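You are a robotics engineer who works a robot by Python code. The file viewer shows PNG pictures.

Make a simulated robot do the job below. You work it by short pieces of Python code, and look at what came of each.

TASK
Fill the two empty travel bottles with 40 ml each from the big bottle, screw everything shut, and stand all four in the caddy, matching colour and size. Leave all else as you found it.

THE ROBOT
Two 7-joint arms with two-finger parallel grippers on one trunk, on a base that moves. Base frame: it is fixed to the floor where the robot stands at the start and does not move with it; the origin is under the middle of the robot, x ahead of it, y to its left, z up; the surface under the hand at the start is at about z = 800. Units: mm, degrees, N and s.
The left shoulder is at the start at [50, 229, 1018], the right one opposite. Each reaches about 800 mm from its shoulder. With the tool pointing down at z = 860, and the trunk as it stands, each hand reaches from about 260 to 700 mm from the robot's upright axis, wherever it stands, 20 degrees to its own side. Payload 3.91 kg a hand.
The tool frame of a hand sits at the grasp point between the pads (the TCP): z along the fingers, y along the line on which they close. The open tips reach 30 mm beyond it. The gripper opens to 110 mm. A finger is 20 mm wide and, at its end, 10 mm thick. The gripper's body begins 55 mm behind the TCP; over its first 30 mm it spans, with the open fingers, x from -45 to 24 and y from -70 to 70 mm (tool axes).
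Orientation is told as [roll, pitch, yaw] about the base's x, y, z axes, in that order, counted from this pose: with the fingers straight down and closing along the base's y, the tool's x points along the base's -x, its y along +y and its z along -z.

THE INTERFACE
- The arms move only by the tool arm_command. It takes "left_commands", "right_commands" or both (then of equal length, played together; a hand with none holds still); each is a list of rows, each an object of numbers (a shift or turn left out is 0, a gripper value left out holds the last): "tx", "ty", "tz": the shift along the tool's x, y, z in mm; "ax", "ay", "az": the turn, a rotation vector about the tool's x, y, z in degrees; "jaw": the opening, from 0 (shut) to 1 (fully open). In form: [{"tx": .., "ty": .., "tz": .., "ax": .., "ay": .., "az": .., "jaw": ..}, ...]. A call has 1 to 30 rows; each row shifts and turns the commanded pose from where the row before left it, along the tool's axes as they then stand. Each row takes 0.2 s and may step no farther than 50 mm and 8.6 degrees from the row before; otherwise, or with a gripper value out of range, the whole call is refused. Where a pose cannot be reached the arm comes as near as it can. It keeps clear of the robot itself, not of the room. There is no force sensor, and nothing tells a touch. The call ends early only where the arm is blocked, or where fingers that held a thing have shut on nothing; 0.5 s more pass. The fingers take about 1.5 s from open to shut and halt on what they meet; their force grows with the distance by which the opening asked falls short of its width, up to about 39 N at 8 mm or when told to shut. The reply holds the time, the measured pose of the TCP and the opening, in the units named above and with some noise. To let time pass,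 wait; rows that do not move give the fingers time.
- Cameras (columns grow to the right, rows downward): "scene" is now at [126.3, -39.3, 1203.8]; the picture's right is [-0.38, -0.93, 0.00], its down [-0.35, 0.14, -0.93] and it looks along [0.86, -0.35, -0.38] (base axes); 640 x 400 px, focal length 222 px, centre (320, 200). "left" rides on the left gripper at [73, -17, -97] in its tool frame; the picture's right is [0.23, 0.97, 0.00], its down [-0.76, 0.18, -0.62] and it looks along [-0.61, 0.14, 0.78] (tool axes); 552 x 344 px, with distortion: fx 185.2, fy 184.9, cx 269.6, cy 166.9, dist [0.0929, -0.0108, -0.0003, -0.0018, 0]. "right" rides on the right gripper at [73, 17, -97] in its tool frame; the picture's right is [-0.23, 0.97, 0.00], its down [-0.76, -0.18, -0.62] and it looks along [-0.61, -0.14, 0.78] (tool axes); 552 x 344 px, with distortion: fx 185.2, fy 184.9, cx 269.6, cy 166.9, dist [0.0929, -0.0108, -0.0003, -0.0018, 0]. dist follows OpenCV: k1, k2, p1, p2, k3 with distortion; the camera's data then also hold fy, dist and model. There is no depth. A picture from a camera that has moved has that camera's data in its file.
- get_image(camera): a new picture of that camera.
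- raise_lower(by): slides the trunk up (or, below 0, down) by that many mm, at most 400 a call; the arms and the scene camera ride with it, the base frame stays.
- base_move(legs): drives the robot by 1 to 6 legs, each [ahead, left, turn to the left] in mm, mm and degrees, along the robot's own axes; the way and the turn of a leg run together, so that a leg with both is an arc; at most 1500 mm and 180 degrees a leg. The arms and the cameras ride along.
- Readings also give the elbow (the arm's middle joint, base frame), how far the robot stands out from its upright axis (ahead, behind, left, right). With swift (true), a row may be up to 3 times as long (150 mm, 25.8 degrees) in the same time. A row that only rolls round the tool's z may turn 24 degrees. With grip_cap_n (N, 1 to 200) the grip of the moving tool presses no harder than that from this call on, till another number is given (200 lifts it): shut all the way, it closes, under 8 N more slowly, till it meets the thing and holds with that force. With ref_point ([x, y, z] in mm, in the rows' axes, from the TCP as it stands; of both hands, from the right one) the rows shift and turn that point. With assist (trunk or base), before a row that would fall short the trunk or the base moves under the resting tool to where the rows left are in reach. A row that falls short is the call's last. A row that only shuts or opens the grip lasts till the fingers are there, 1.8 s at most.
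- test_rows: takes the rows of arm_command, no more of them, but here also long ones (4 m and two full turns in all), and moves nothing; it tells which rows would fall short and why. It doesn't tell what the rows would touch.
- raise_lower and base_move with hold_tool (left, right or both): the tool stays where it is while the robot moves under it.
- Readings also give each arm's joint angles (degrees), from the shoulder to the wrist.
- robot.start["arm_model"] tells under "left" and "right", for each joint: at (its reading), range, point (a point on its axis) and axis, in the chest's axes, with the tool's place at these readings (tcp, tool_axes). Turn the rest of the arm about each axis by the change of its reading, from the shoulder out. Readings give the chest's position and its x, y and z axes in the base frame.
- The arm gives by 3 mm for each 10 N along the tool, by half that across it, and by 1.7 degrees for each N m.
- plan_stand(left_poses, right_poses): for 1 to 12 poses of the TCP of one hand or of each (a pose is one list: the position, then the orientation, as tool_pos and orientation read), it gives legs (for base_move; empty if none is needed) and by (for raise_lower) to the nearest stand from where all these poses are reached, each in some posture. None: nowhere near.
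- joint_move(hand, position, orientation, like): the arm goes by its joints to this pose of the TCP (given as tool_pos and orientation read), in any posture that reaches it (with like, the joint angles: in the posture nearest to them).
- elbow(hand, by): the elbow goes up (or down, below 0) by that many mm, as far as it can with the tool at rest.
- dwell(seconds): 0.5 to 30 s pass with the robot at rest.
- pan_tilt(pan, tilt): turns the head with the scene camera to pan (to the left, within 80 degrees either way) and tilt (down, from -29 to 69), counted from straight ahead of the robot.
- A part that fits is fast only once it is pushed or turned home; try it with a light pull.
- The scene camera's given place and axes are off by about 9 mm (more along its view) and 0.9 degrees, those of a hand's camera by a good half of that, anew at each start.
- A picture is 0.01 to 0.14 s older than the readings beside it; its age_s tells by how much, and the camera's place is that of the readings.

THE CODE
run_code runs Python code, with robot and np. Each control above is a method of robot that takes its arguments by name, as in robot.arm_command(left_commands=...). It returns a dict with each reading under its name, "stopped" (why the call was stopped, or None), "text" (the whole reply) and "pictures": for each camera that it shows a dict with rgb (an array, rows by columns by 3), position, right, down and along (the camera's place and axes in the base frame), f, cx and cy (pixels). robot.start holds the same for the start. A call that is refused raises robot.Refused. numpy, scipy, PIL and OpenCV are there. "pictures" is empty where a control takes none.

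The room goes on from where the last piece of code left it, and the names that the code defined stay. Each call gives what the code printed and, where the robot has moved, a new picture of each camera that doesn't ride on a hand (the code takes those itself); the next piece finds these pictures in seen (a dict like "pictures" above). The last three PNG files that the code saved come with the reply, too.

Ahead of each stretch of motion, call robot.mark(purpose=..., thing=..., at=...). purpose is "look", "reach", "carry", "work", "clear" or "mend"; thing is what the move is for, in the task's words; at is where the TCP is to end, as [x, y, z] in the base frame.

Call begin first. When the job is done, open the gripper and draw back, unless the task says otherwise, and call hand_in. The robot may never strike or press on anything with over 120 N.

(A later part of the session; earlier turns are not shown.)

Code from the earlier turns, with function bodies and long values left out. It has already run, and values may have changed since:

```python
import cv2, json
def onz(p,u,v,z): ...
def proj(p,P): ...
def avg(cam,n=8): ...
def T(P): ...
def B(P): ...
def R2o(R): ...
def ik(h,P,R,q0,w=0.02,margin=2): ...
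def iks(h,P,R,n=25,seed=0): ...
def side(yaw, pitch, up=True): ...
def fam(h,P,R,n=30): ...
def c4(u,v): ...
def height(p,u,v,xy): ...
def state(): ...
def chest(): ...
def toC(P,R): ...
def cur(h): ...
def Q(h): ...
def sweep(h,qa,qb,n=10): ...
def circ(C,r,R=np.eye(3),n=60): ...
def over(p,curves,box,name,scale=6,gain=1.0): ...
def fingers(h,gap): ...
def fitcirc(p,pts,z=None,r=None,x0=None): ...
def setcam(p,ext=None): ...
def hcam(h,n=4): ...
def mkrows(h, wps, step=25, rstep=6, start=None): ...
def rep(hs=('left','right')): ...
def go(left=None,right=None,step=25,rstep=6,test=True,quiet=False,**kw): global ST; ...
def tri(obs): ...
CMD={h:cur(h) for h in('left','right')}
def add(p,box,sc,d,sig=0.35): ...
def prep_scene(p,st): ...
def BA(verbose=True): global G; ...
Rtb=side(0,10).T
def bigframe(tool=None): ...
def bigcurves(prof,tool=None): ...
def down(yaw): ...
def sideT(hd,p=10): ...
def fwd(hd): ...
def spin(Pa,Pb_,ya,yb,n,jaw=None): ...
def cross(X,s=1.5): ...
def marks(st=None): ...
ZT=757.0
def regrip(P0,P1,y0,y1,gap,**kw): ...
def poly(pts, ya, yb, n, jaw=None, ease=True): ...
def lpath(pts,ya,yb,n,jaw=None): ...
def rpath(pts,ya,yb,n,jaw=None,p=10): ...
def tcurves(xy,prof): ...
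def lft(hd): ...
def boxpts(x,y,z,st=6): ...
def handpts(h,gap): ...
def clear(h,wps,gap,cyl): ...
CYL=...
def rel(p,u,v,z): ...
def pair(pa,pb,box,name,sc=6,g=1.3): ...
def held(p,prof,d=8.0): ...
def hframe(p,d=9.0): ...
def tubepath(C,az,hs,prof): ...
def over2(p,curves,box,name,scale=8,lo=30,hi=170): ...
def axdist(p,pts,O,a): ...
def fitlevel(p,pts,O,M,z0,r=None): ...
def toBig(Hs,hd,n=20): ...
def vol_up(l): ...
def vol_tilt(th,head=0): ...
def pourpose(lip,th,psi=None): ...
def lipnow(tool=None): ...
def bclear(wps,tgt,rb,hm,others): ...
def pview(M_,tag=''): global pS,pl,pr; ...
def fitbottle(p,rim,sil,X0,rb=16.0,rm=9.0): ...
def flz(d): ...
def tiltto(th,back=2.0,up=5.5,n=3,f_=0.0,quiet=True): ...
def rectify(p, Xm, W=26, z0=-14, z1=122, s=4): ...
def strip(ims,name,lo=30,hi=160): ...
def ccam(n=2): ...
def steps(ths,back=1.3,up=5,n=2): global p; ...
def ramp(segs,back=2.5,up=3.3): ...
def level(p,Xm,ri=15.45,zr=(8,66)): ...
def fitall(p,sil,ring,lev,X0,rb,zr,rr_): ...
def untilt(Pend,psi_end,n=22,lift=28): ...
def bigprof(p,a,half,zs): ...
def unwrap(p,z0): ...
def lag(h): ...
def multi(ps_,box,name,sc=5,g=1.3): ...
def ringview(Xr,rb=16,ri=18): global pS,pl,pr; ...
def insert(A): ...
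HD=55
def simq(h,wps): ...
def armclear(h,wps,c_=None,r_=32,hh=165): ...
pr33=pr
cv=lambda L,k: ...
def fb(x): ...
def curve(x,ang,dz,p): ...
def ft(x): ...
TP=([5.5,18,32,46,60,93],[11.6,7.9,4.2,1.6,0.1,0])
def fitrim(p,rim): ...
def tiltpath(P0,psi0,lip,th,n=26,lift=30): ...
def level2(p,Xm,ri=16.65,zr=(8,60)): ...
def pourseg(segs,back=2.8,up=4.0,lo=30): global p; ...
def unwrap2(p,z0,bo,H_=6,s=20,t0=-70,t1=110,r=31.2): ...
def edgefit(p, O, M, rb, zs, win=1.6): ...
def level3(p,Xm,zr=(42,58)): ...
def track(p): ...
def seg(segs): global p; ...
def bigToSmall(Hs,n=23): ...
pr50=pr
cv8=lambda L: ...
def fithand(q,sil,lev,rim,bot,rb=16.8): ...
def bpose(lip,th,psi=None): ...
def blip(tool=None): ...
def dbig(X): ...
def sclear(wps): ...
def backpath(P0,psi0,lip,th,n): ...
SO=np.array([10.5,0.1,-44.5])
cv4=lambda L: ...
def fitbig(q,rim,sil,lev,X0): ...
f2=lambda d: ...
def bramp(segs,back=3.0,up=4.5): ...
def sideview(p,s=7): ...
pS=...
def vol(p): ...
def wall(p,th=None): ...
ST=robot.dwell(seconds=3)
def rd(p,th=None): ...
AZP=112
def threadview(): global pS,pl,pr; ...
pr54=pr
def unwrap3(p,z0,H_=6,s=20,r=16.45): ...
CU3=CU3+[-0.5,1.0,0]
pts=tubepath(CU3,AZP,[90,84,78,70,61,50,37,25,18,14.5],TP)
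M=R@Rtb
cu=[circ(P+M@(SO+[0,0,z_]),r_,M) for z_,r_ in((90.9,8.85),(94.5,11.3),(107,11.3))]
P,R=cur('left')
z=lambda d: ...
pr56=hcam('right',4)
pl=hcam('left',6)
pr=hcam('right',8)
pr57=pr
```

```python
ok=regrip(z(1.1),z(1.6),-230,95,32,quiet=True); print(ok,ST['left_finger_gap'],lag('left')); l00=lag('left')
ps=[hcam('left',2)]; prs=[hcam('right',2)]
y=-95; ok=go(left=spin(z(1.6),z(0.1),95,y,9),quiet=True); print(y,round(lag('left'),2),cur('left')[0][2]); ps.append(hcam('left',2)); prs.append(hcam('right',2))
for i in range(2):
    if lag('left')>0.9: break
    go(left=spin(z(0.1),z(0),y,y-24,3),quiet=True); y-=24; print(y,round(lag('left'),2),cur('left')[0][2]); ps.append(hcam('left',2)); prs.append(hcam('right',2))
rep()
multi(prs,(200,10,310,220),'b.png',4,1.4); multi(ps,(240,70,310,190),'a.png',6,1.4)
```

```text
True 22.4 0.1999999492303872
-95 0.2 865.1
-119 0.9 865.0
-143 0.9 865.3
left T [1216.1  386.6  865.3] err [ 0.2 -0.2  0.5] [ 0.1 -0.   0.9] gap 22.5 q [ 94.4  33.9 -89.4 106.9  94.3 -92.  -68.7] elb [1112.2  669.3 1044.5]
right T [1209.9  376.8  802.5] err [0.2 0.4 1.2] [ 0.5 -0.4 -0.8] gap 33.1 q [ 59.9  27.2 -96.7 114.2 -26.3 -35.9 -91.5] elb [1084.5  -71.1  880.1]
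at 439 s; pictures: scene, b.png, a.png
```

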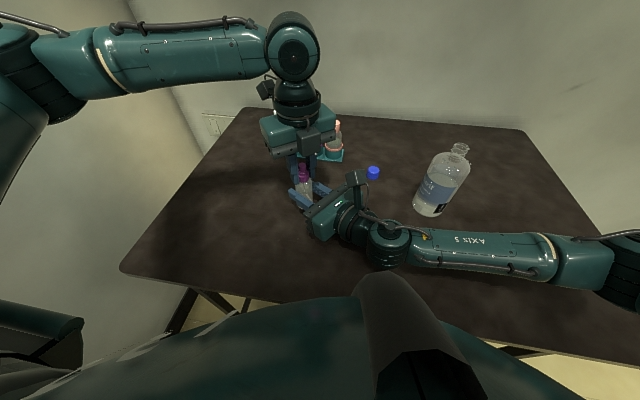

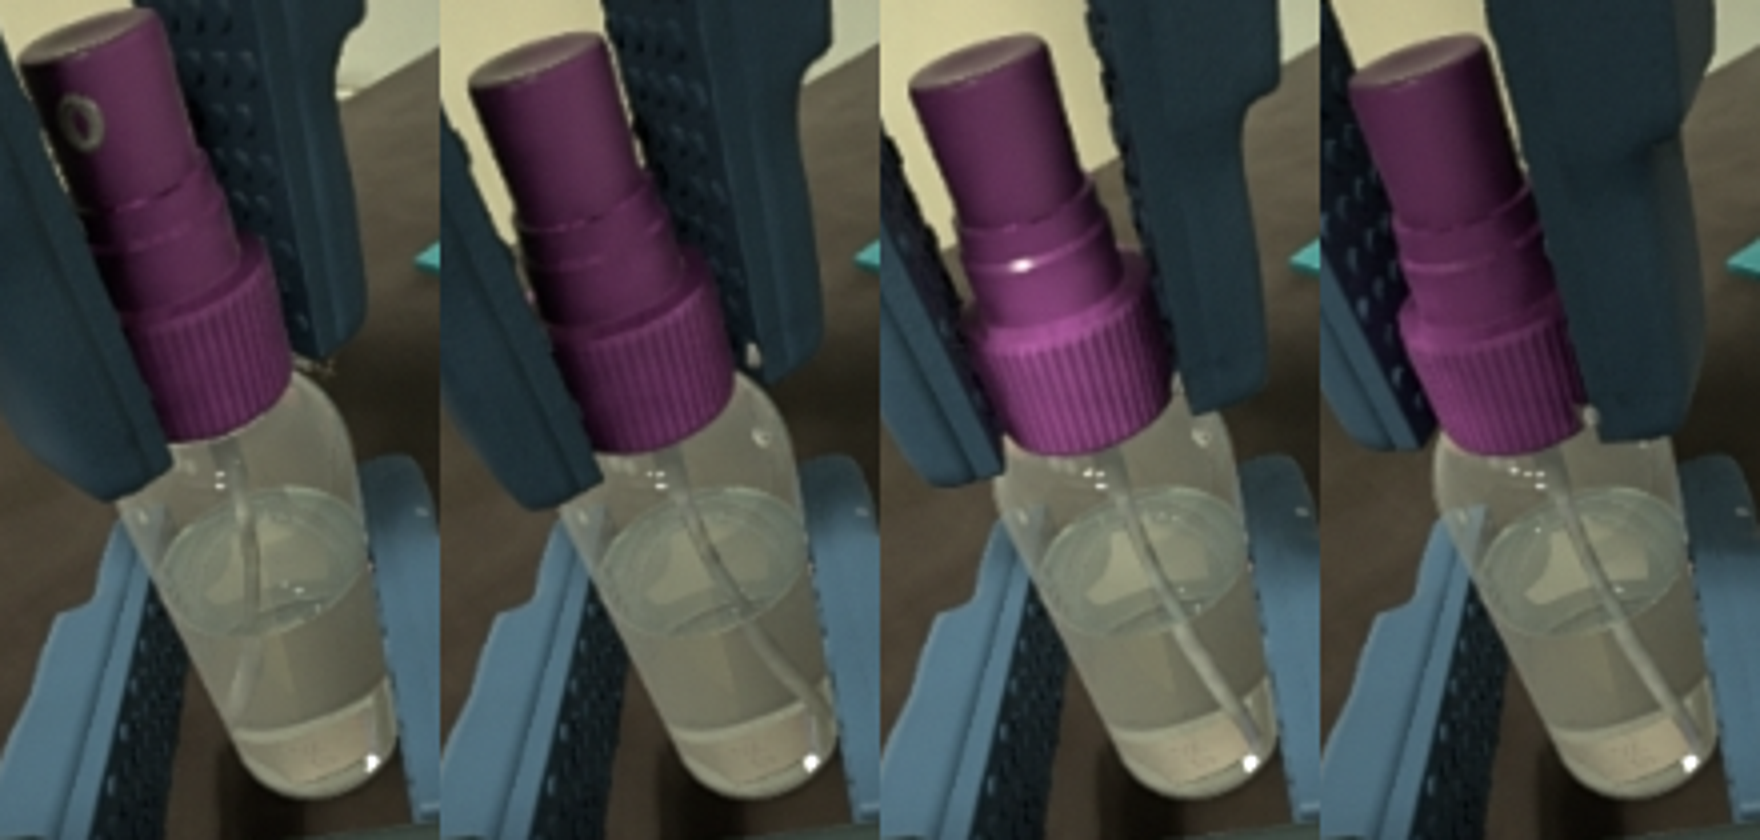

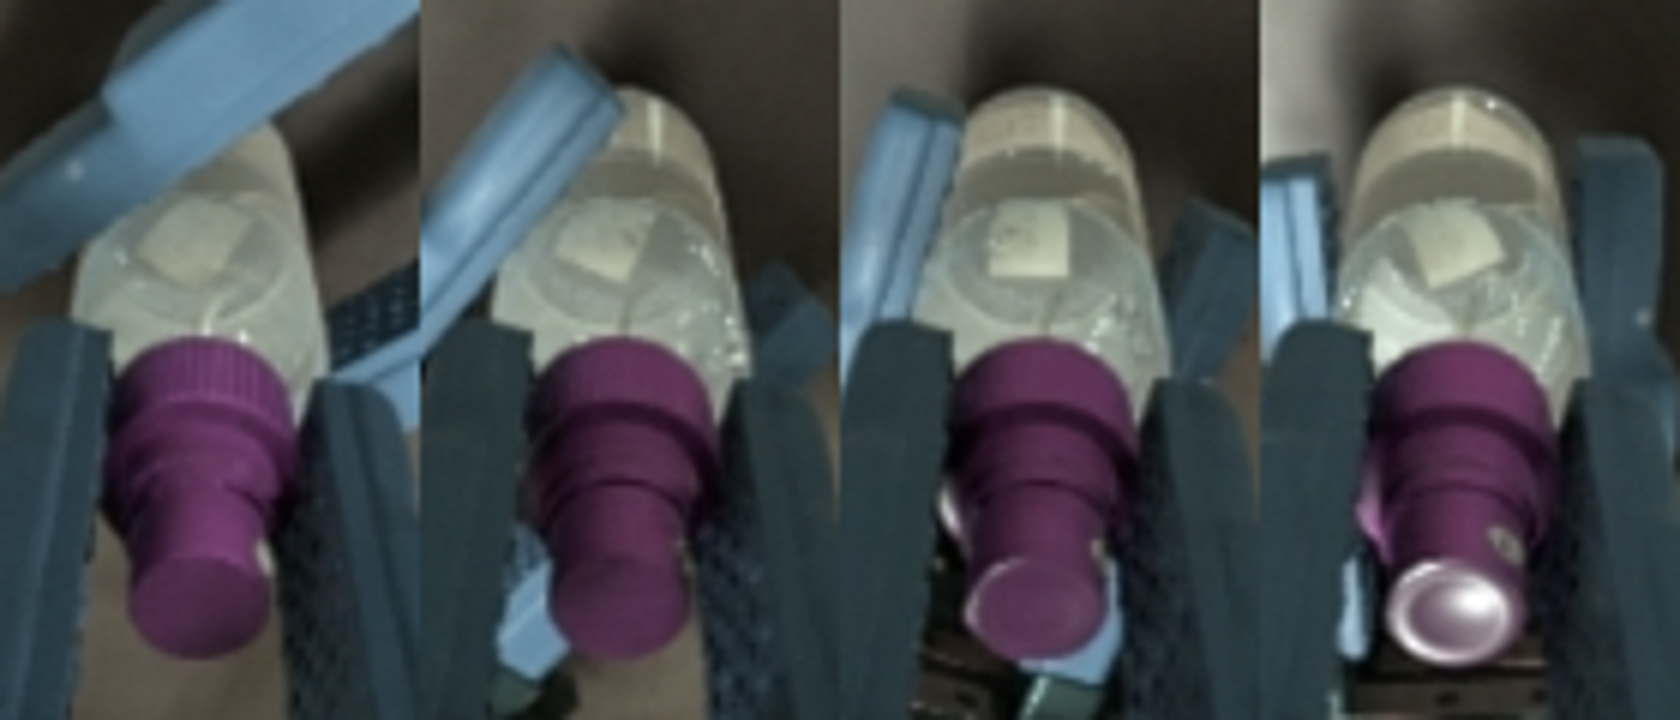

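```python
pr58=prs[2]; ZG=108.3
AU=np.array([1396.8,397.5,803+ZG-0.5]); Hs=T(CMD['right'][0])
PG=np.r_[(np.array([1254.6,120.6,0])-6*fwd(40))[:2],856.8]; print(PG)
rp=rpath([Hs,Hs-78*fwd(HD)+[0,0,6],np.array([1160,250,820.]),PG-70*fwd(40)+98*lft(40)+[0,0,-30],PG-90*fwd(40)+[0,0,-20],PG-45*fwd(40)+[0,0,-4],PG],40,40,19)
rp=[(w[0],sideT(np.interp(i,[7,14],[HD,40])),86 if i>8 else None,1) for i,w in enumerate(rp)]
lp=lpath([CU3,CU3+[0,0,68],AU+[-60,0,22],AU+[0,0,18],AU],-143,-90,15)
c_=clear('right',rp,60,{k:CYL[k] for k in('big','cap')}); sq=simq('right',rp); print(c_,armclear('right',rp),max(e for _,_,e in sq),max(q[3] for q,_,_ in sq))
dm=[]
for a,b in zip(lp,rp):
    X=T(handpts('right',60)@b[1].T+b[0]); c=T(a[0]); dm.append(round(np.hypot(np.maximum(np.linalg.norm(X[:,:2]-c[:2],axis=1)-17,0),np.maximum(c[2]-ZG-X[:,2],0)).min()))
print(dm,clear('left',lp,22.4,{k:CYL[k] for k in('white','peach','flip')}))
if c_['big']>=9 and min(dm)>=8:
    robot.mark(purpose='clear',thing='purple travel bottle',at=B(Hs).tolist())
    go(right=[(B(Hs),None,60,1)],quiet=True)
    robot.mark(purpose='carry',thing='purple travel bottle, to the caddy',at=B([AU[0],AU[1],868]).tolist())
    ok=go(left=lp,right=rp); print(ok)
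    ringview([1396,397.5],rb=16.9,ri=19)
```

```text
[1250.   116.7  856.8]
{'big': 11, 'cap': 111, 'table': 10} (71, 883) 0.015192346063797258 139.62919805160107
[12, 13, 22, 41, 68, 101, 137, 175, 215, 254, 286, 310, 327, 334, 320] {'white': 68, 'peach': 24, 'flip': 32, 'table': 87}
left T [1396.9  397.9  910.6] err [ 0.1  0.4 -0.2] [-0.   0.2  0.1] gap 22.4 q [ 98.9  12.8 -92.   49.1  96.7 -95.7 -53.2] elb [1148.5  559.  1069.1]
right T [1250.2  118.2  856. ] err [ 0.2  1.5 -0.8] [ 0.2 -0.1  0.3] gap 86.0 q [ 58.1  72.8 -84.4 127.7 -34.9 -16.7 -74.6] elb [ 935.4 -236.9  966. ]
True
at 444 s; pictures: scene, a.png, b.png, c.png
```

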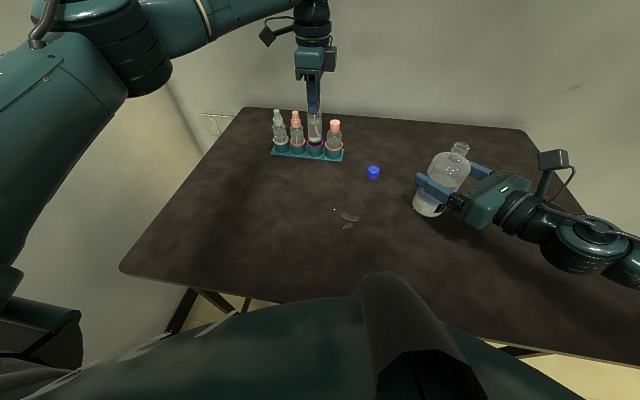

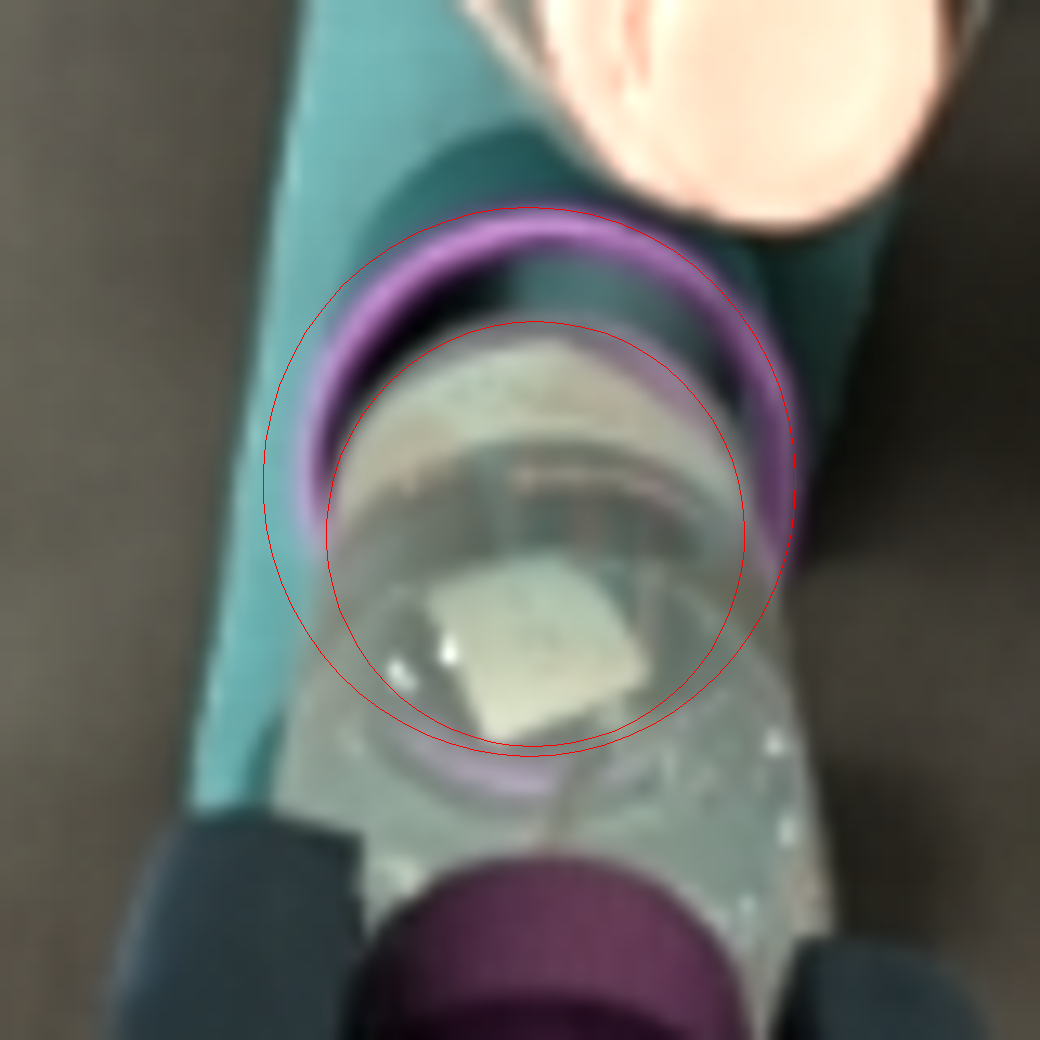

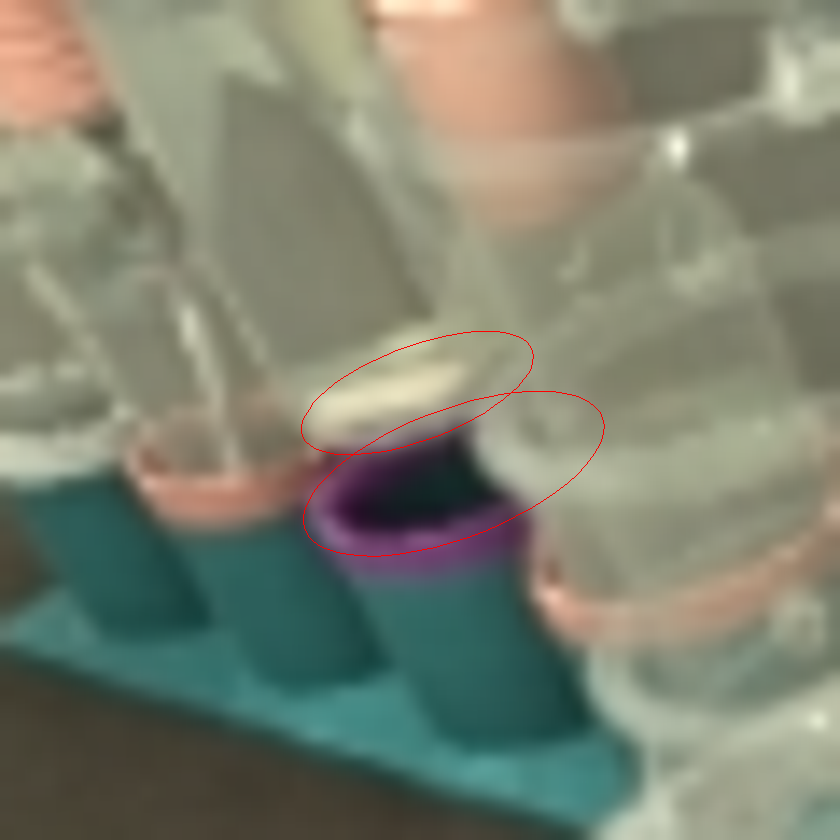

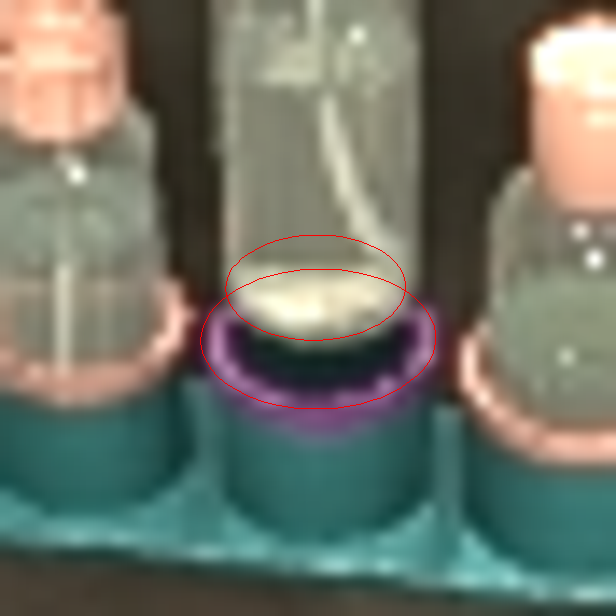

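```python
AU=AU+[0.3,0.5,0]
ok=insert(AU); print(ok)
ringview([1397,398.5],rb=16.9,ri=18.5)
over(pr,bigcurves([(61.5,11.1),(-24,31.2)]),(100,0,460,260),'b.png',4,1.3); over(pS,[],(255,75,365,175),'c.png',9,1.3)
```

```text
left T [1395.7  397.1  897.5] err [-1.4 -0.9  0.7] [-0.   0.1  0.1] gap 22.4 q [ 97.6  13.1 -92.1  49.8  96.  -94.5 -52.9] elb [1144.   561.8 1060.2]
left T [1396.4  397.3  870.8] err [-0.7 -0.7  3.4] [-0.1  0.2  0.1] gap 22.4 q [ 94.7  13.5 -92.3  50.5  94.5 -92.1 -52.6] elb [1147.8  562.9 1049.4]
bottom at 762.5
True
at 447 s; pictures: scene, a.png, b.png, c.png
```

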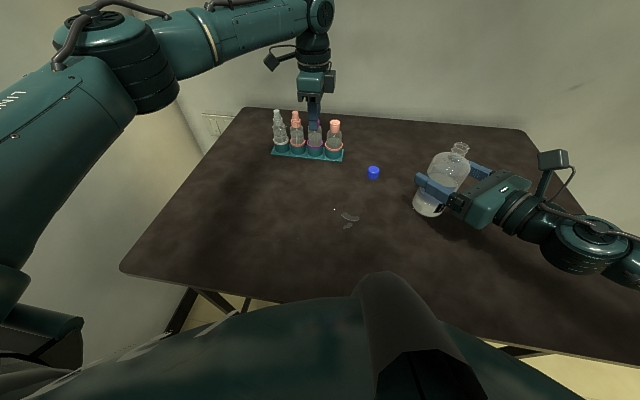

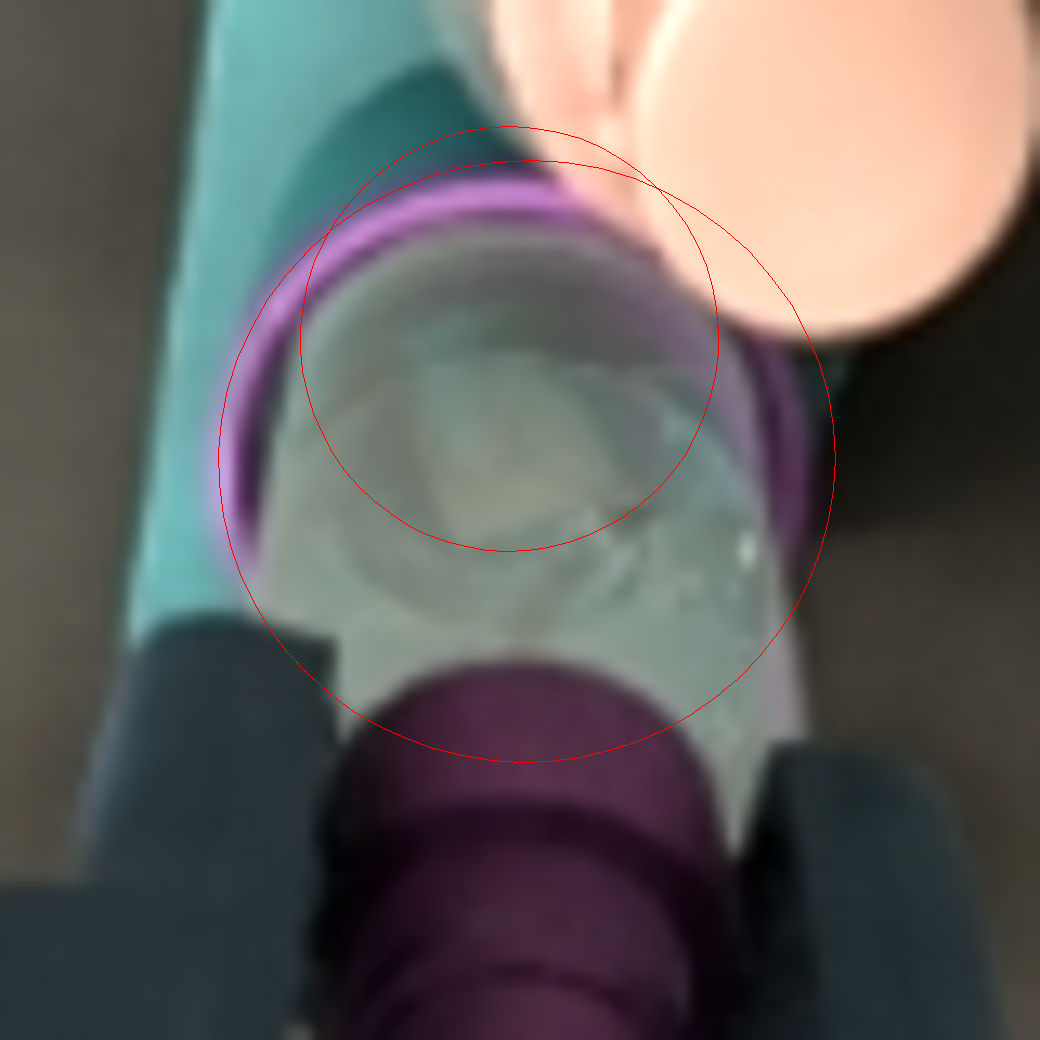

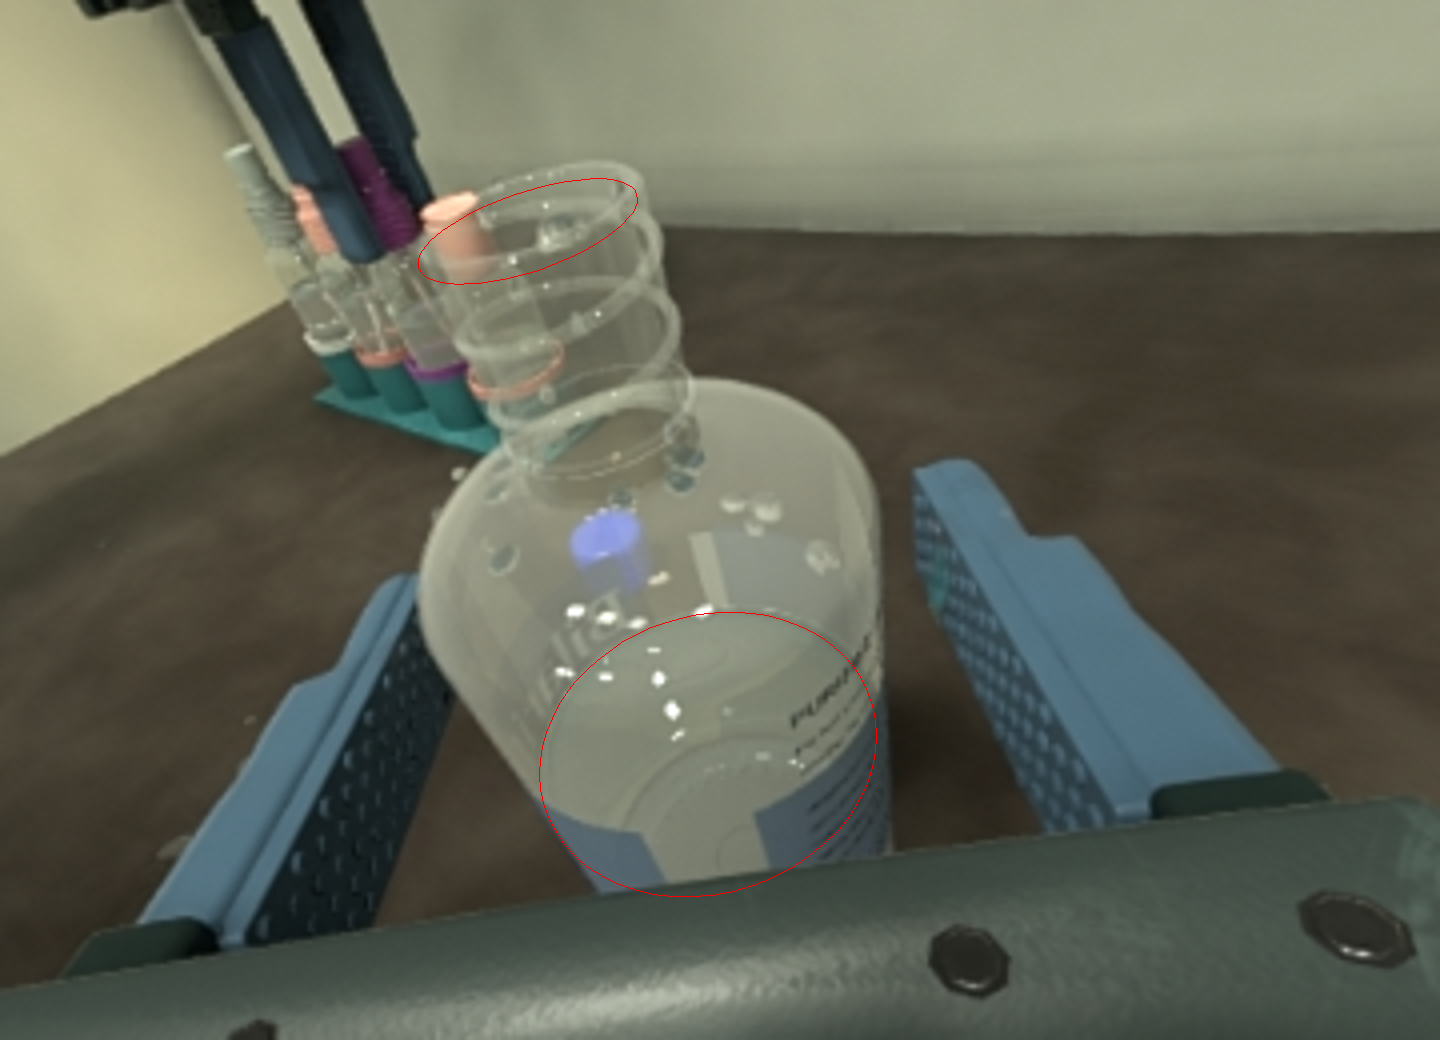

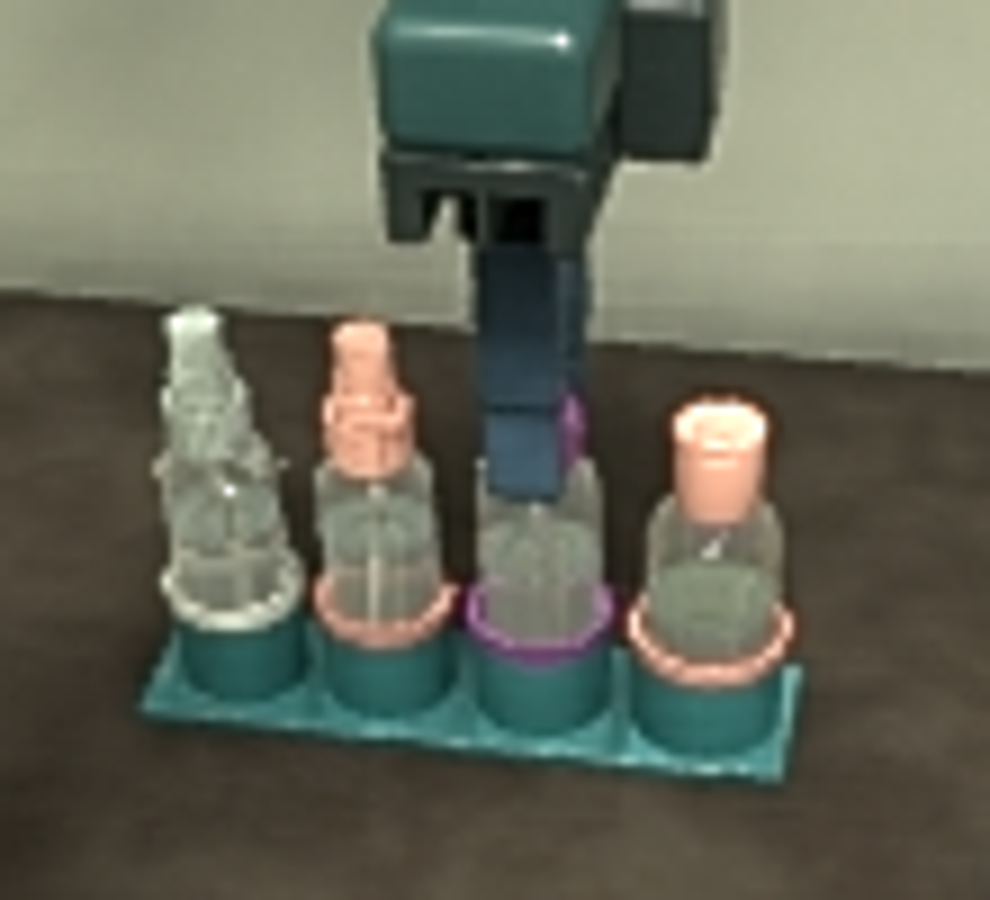

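```python
CYL['purple']=(np.array([1396.6,398,0]),17,119); A0=T(CMD['left'][0])
CP=np.array([1335.3,240.2,790.5])
lp=lpath([A0,A0+[0,0,70],np.array([1362,310,935.]),CP+[0,5,95],CP+[0,0,32]],-90,-90,15)
lp=[(w[0],down(np.interp(i,[2,13],[-90,-10])),48 if i>5 else None,1) for i,w in enumerate(lp)]
cy={k:CYL[k] for k in('white','peach','flip','big','cap')}; cy['phead']=(np.array([1396.6,398,0]),11.5,119)
c_=clear('left',lp+[(B(CP),None,None,1)],42,cy); print(c_)
PG=PG-0.6*lft(40)+[0,0,0.8]
if min(v for k,v in c_.items() if k!='table')>=7:
    robot.mark(purpose='clear',thing='purple travel bottle',at=B(A0+[0,0,60]).tolist())
    go(left=[(B(A0+[0,0,0.8]),None,42,1)],right=[(B(PG),None,0,1)],quiet=True)
    robot.mark(purpose='reach',thing='cap of the big bottle',at=B(CP).tolist())
    ok=go(left=lp); rep(['right'])
pl=hcam('left',6); pr=hcam('right',8); pr59=pr; pS=setcam(prep_scene(avg('scene',6),ST))
P,R=cur('left'); Tc=T(CMD['left'][0])
cu=[circ(B([T(P)[0],T(P)[1],z_]),13.7) for z_ in(757,777.5)]
over(pl,cu,(200,50,360,220),'a.png',6,1.3); over(pr,bigcurves([(61.5,11.1),(-24,31.2)]),(100,0,460,260),'b.png',4,1.3); over(pS,cu,(255,75,405,195),'c.png',8,1.3)
```

```text
{'white': 67, 'peach': 25, 'flip': 26, 'big': 47, 'cap': 10, 'phead': 9, 'table': 4}
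left T [1336.3  239.8  823.2] err [ 1.  -0.4  0.7] [0.2 0.2 0.4] gap 48.3 q [ 91.1  -3.1 -95.1  52.4  94.  -86.9  45.9] elb [1151.8  474.  1029.5]
right T [1251.4  116.2  855.9] err [ 1.  -0.1 -1.7] [ 0.1 -0.2  0.3] gap 62.9 q [ 57.8  72.8 -84.2 127.5 -35.3 -16.5 -74.4] elb [ 934.1 -237.7  967.3]
at 451 s; pictures: scene, a.png, b.png, c.png
```

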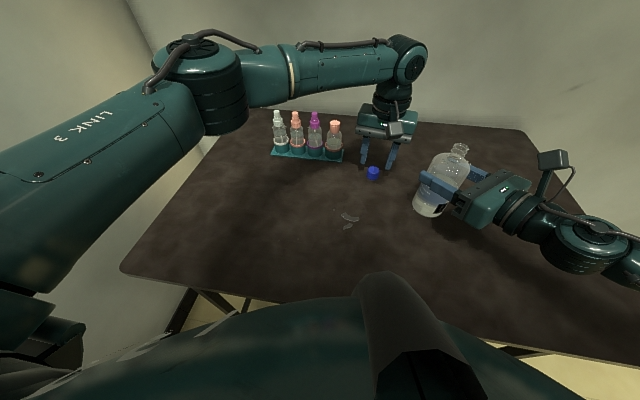

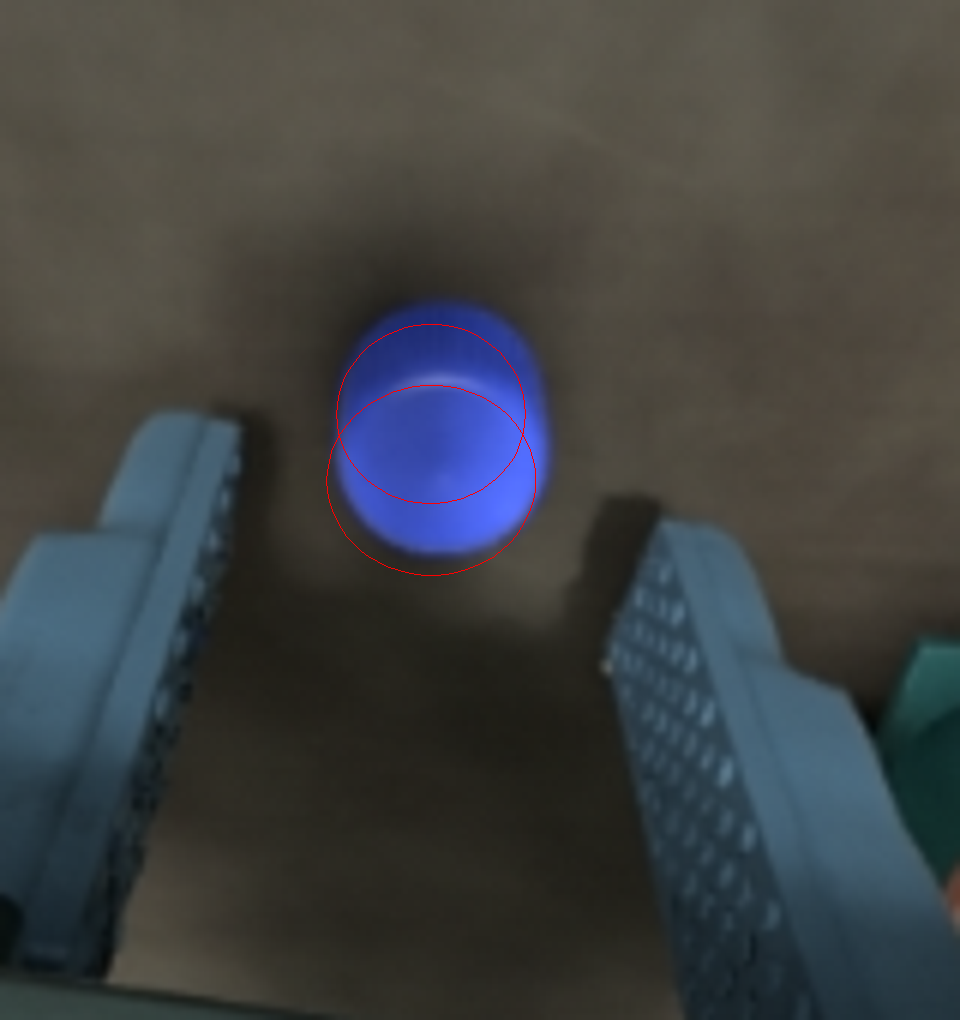

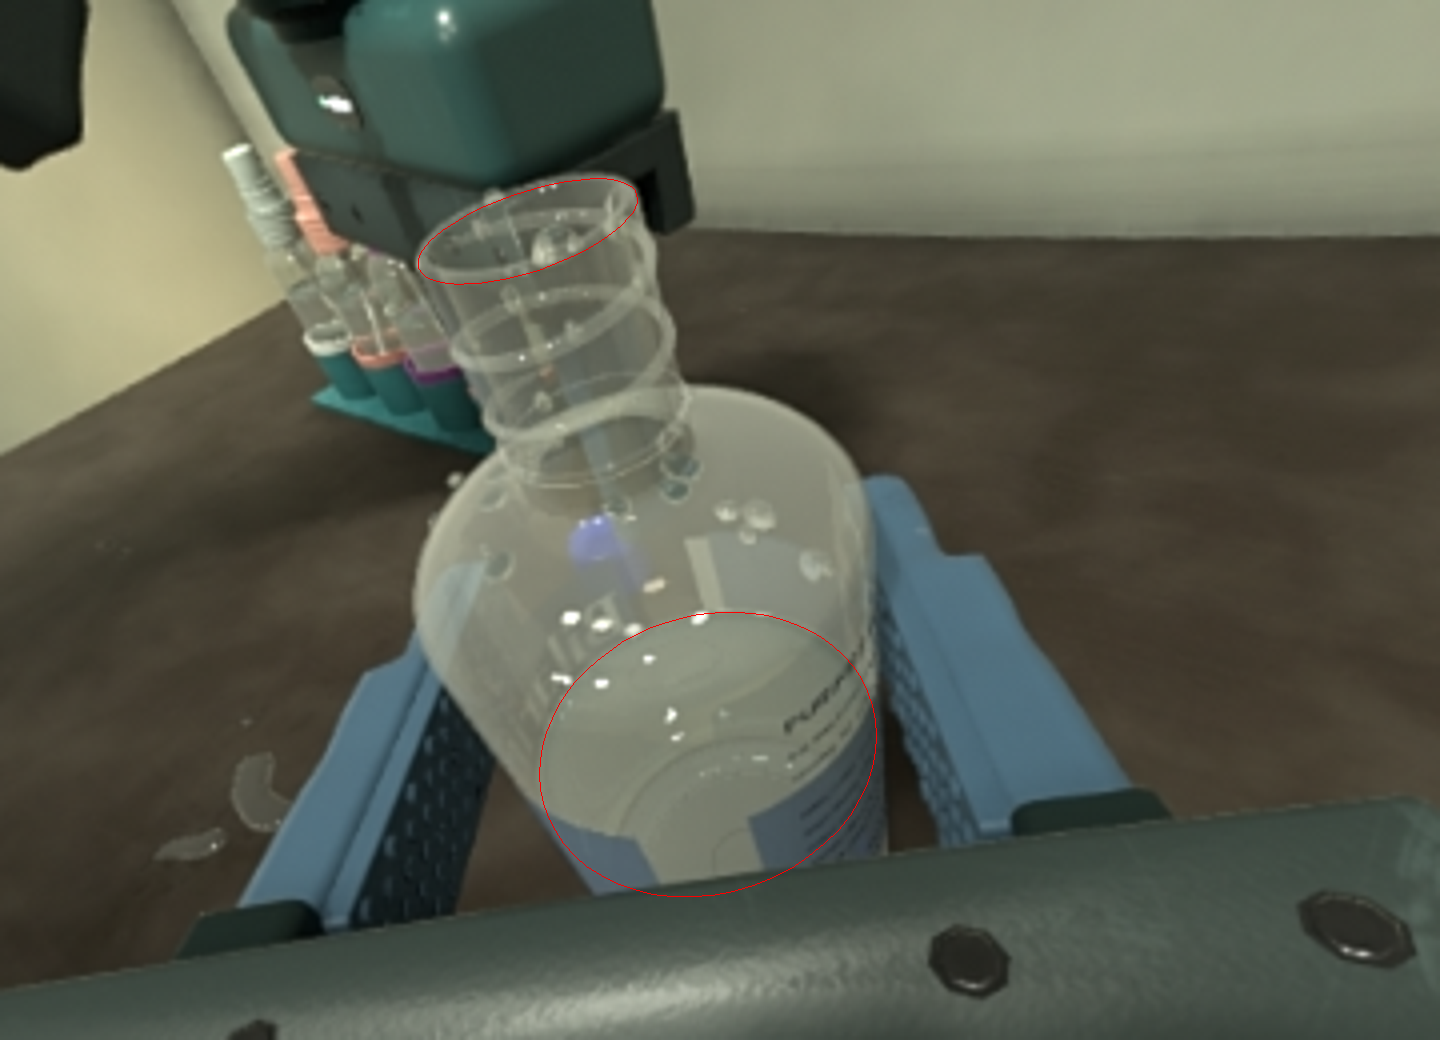

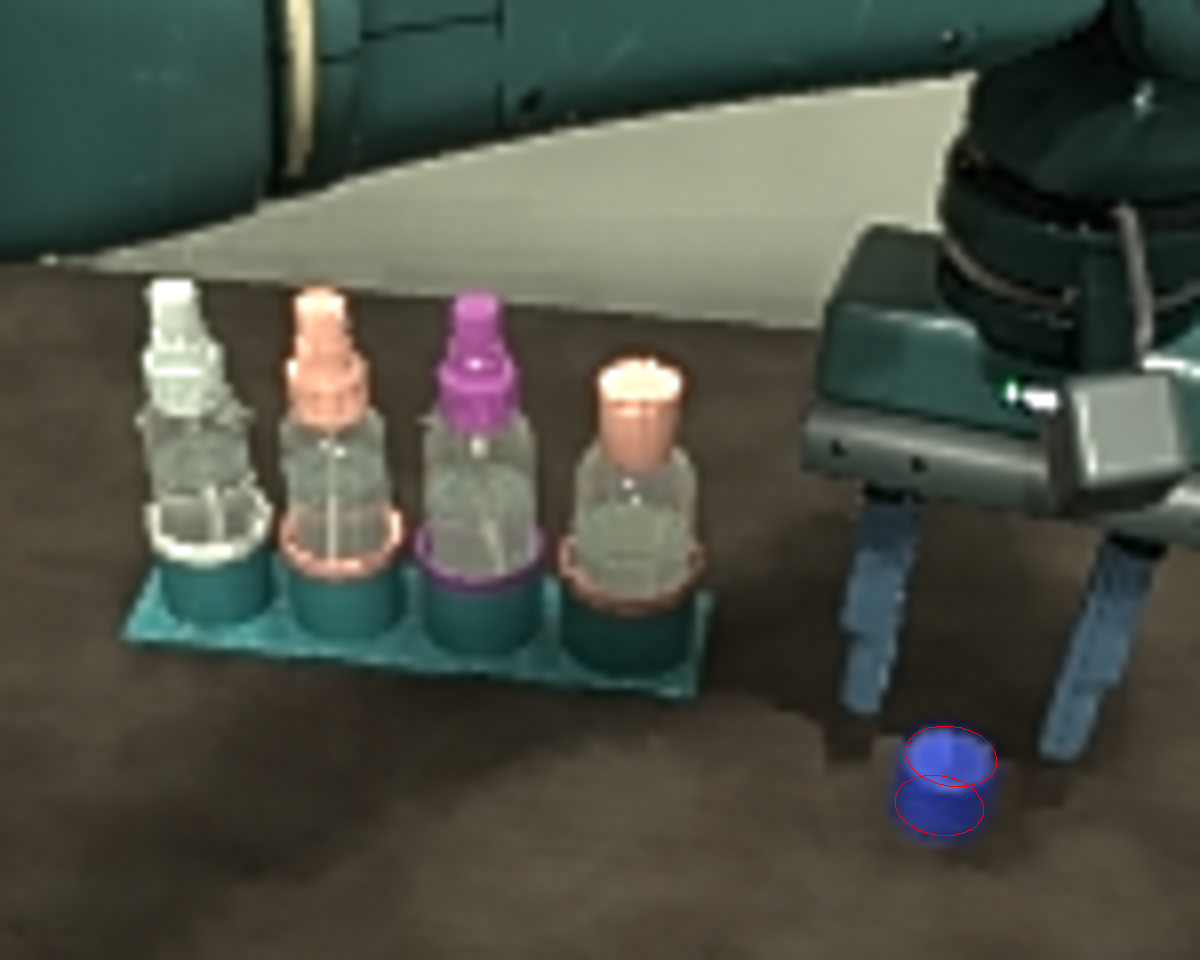

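```python
Xc_=T(onz(pl,200+440/6,50+460/6,777.5)); d=Xc_-T(cur('left')[0]); d[2]=0; print(Xc_,d); CP=CP+d
robot.mark(purpose='reach',thing='cap of the big bottle',at=B(CP).tolist())
ok=go(left=[(B(CP+[0,0,17]),None,None,1),(B(CP+[0,0,5]),None,None,1),(B(CP),None,None,1),(B(CP),None,0,1)])
pl60=hcam('left',4); ZC=cur('left')[0][2]-ZT
CG=np.array([1255.0,120.3,934.5]); Hh=CG+[0,0,22]
lp=lpath([CP,CP+[0,0,110],np.array([1312,205,985.]),Hh+[0,0,30],Hh],-10,95,19)
X=np.array([T(w[0]) for w in lp]); capd=[dbig(circ(x-[0,0,34],14,n=24)) for x in X]
Xr=T(handpts('right',63)@cur('right')[1].T+cur('right')[0])
from scipy.spatial import cKDTree
kd=cKDTree(Xr); hh=[kd.query(T(handpts('left',27)@w[1].T+w[0]))[0].min() for w in lp]; hb=[dbig(T(handpts('left',27)@w[1].T+w[0])) for w in lp]
print(np.round(capd),np.round(hh),np.round(hb),clear('left',lp,27,{k:CYL[k] for k in('flip','purple')}),simq('left',lp)[-1])
if 25<ST['left_finger_gap']<29 and min(capd)>3 and min(hh)>15 and min(hb)>5:
    robot.mark(purpose='carry',thing='cap of the big bottle',at=B(CG).tolist())
    ok=go(left=lp); print(ok)
pl=hcam('left',6); pr=hcam('right',8); pr60=pr
over(pr,bigcurves([(61.5,11.1),(67,13.7)]),(150,0,310,130),'b.png',8,1.3)
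P,R=cur('left'); over(pl,[circ(P+R[:,2]*z_,r_) for z_,r_ in((34,13.7),(13.5,13.7),(39+50,31.6))],(200,40,360,220),'a.png',6,1.3)
```

```text
[1332.5  240.6  777.5] [-3.8  0.9  0. ]
left T [1331.1  239.6  791.6] err [-0.4 -1.5  1.1] [0.3 0.1 0.3] gap 26.9 q [ 88.   -2.5 -96.   53.9  91.9 -84.3  46.8] elb [1149.5  478.3 1012.9]
[97. 97. 97. 97. 97. 95. 92. 87. 83. 81. 78. 64. 51. 39. 33. 30. 24. 13.
  4.] [46. 48. 54. 64. 79. 91. 92. 91. 94. 98. 98. 97. 96. 93. 79. 61. 46. 42.
 38.] [46. 47. 49. 50. 46. 51. 64. 82. 83. 84. 83. 71. 56. 44. 37. 34. 28. 17.
  8.] {'flip': 40, 'purple': 88, 'table': 13} (array([106.8, -20.9, -90.8,  43.3, 105.8, -96.7, 160.2]), array([1112.7,  382. , 1106.1]), np.float64(0.0012337303283081796))
left T [1256.2  121.2  956.7] err [1.2 0.9 0.2] [-0.   0.   0.3] gap 26.9 q [107.1 -21.4 -89.3  41.6 104.9 -98.1 159.7] elb [1112.7  378.7 1101.4]
True
at 457 s; pictures: scene, b.png, a.png
```

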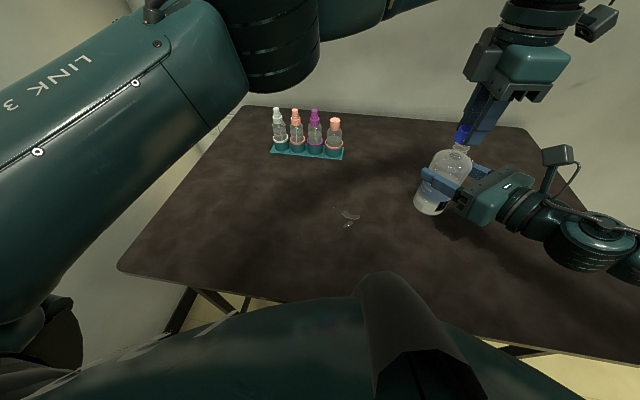

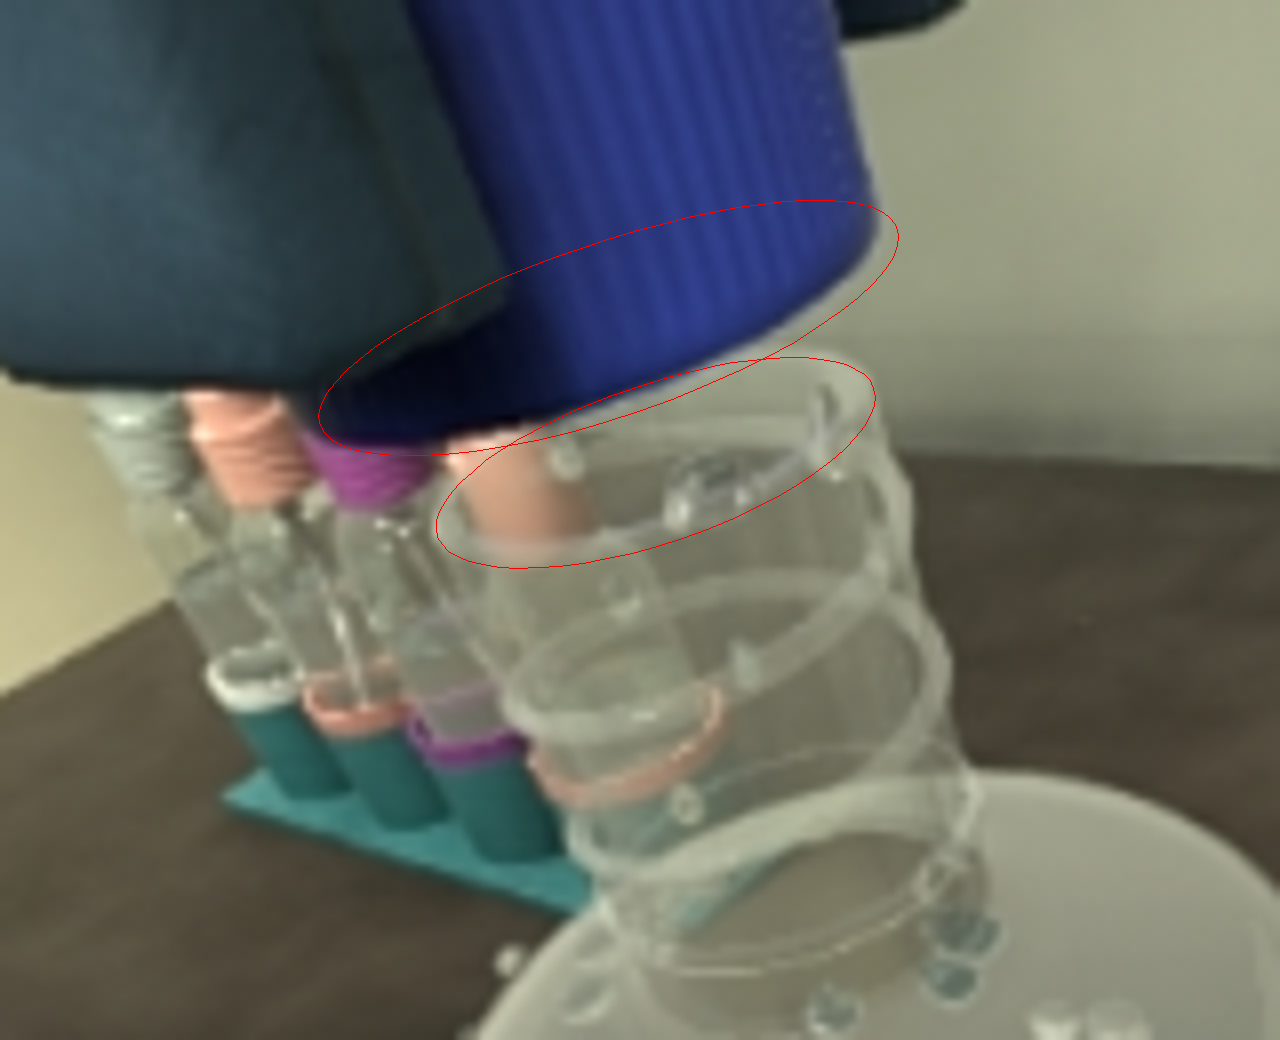

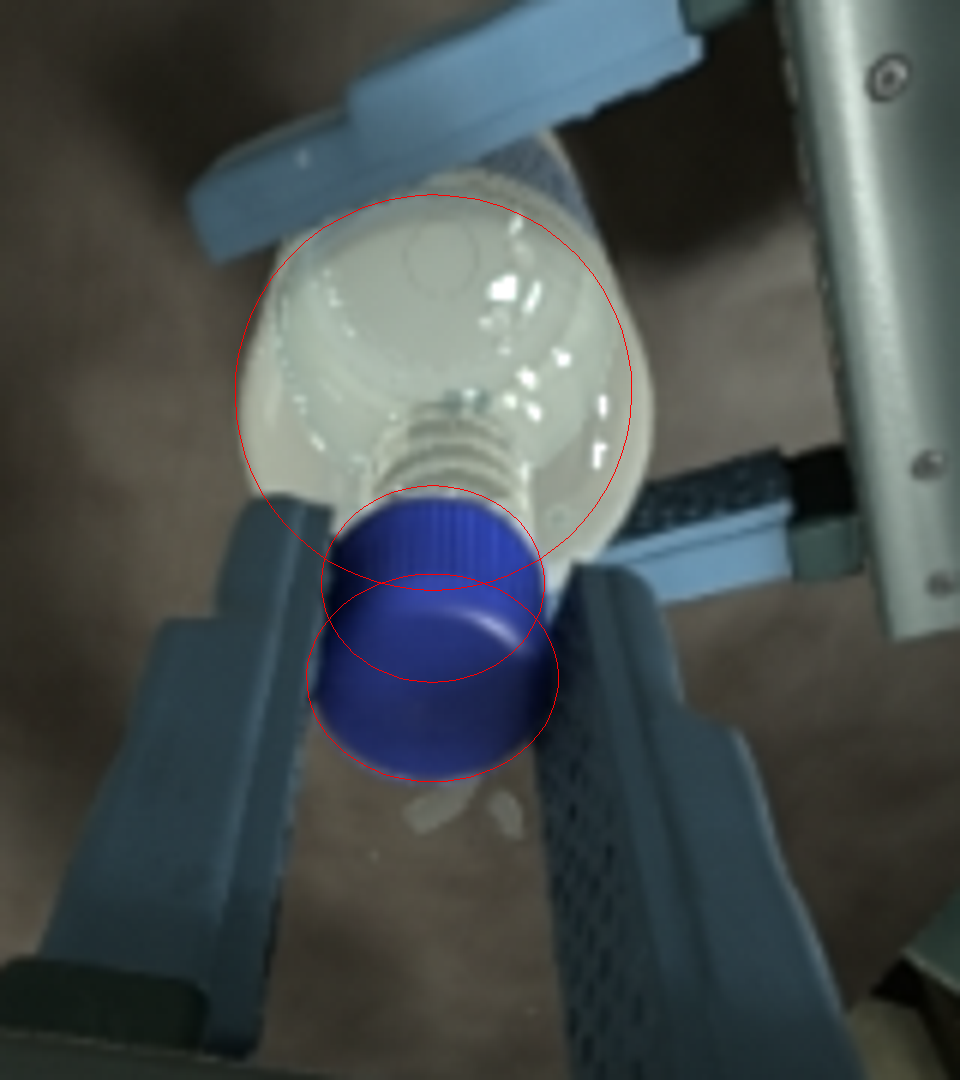

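```python
CG=CG+[-1.5,-2.7,0]; zg=lambda d:CG+[0,0,d]
ok=go(left=[(B(zg(18)),None,None,2)])
pl=hcam('left',6); pr=hcam('right',8); pr61=pr
over(pr,bigcurves([(61.5,11.1),(63.3,13.7),(75,13.7)]),(150,0,310,130),'b.png',8,1.3)
P,R=cur('left'); over(pl,[circ(P+R[:,2]*z_,r_) for z_,r_ in((34,13.7),(13.5,13.7),(35.5+43,31.6),(35.5+22,11.5))],(200,40,360,220),'a.png',6,1.3)
```

```text
left T [1254.2  116.9  954.9] err [ 0.7 -0.7  2.4] [0.1 0.  0.1] gap 26.9 q [106.7 -21.8 -89.4  41.7 104.6 -97.8 159.9] elb [1110.3  376.8 1100.1]
at 458 s; pictures: scene, b.png, a.png
```

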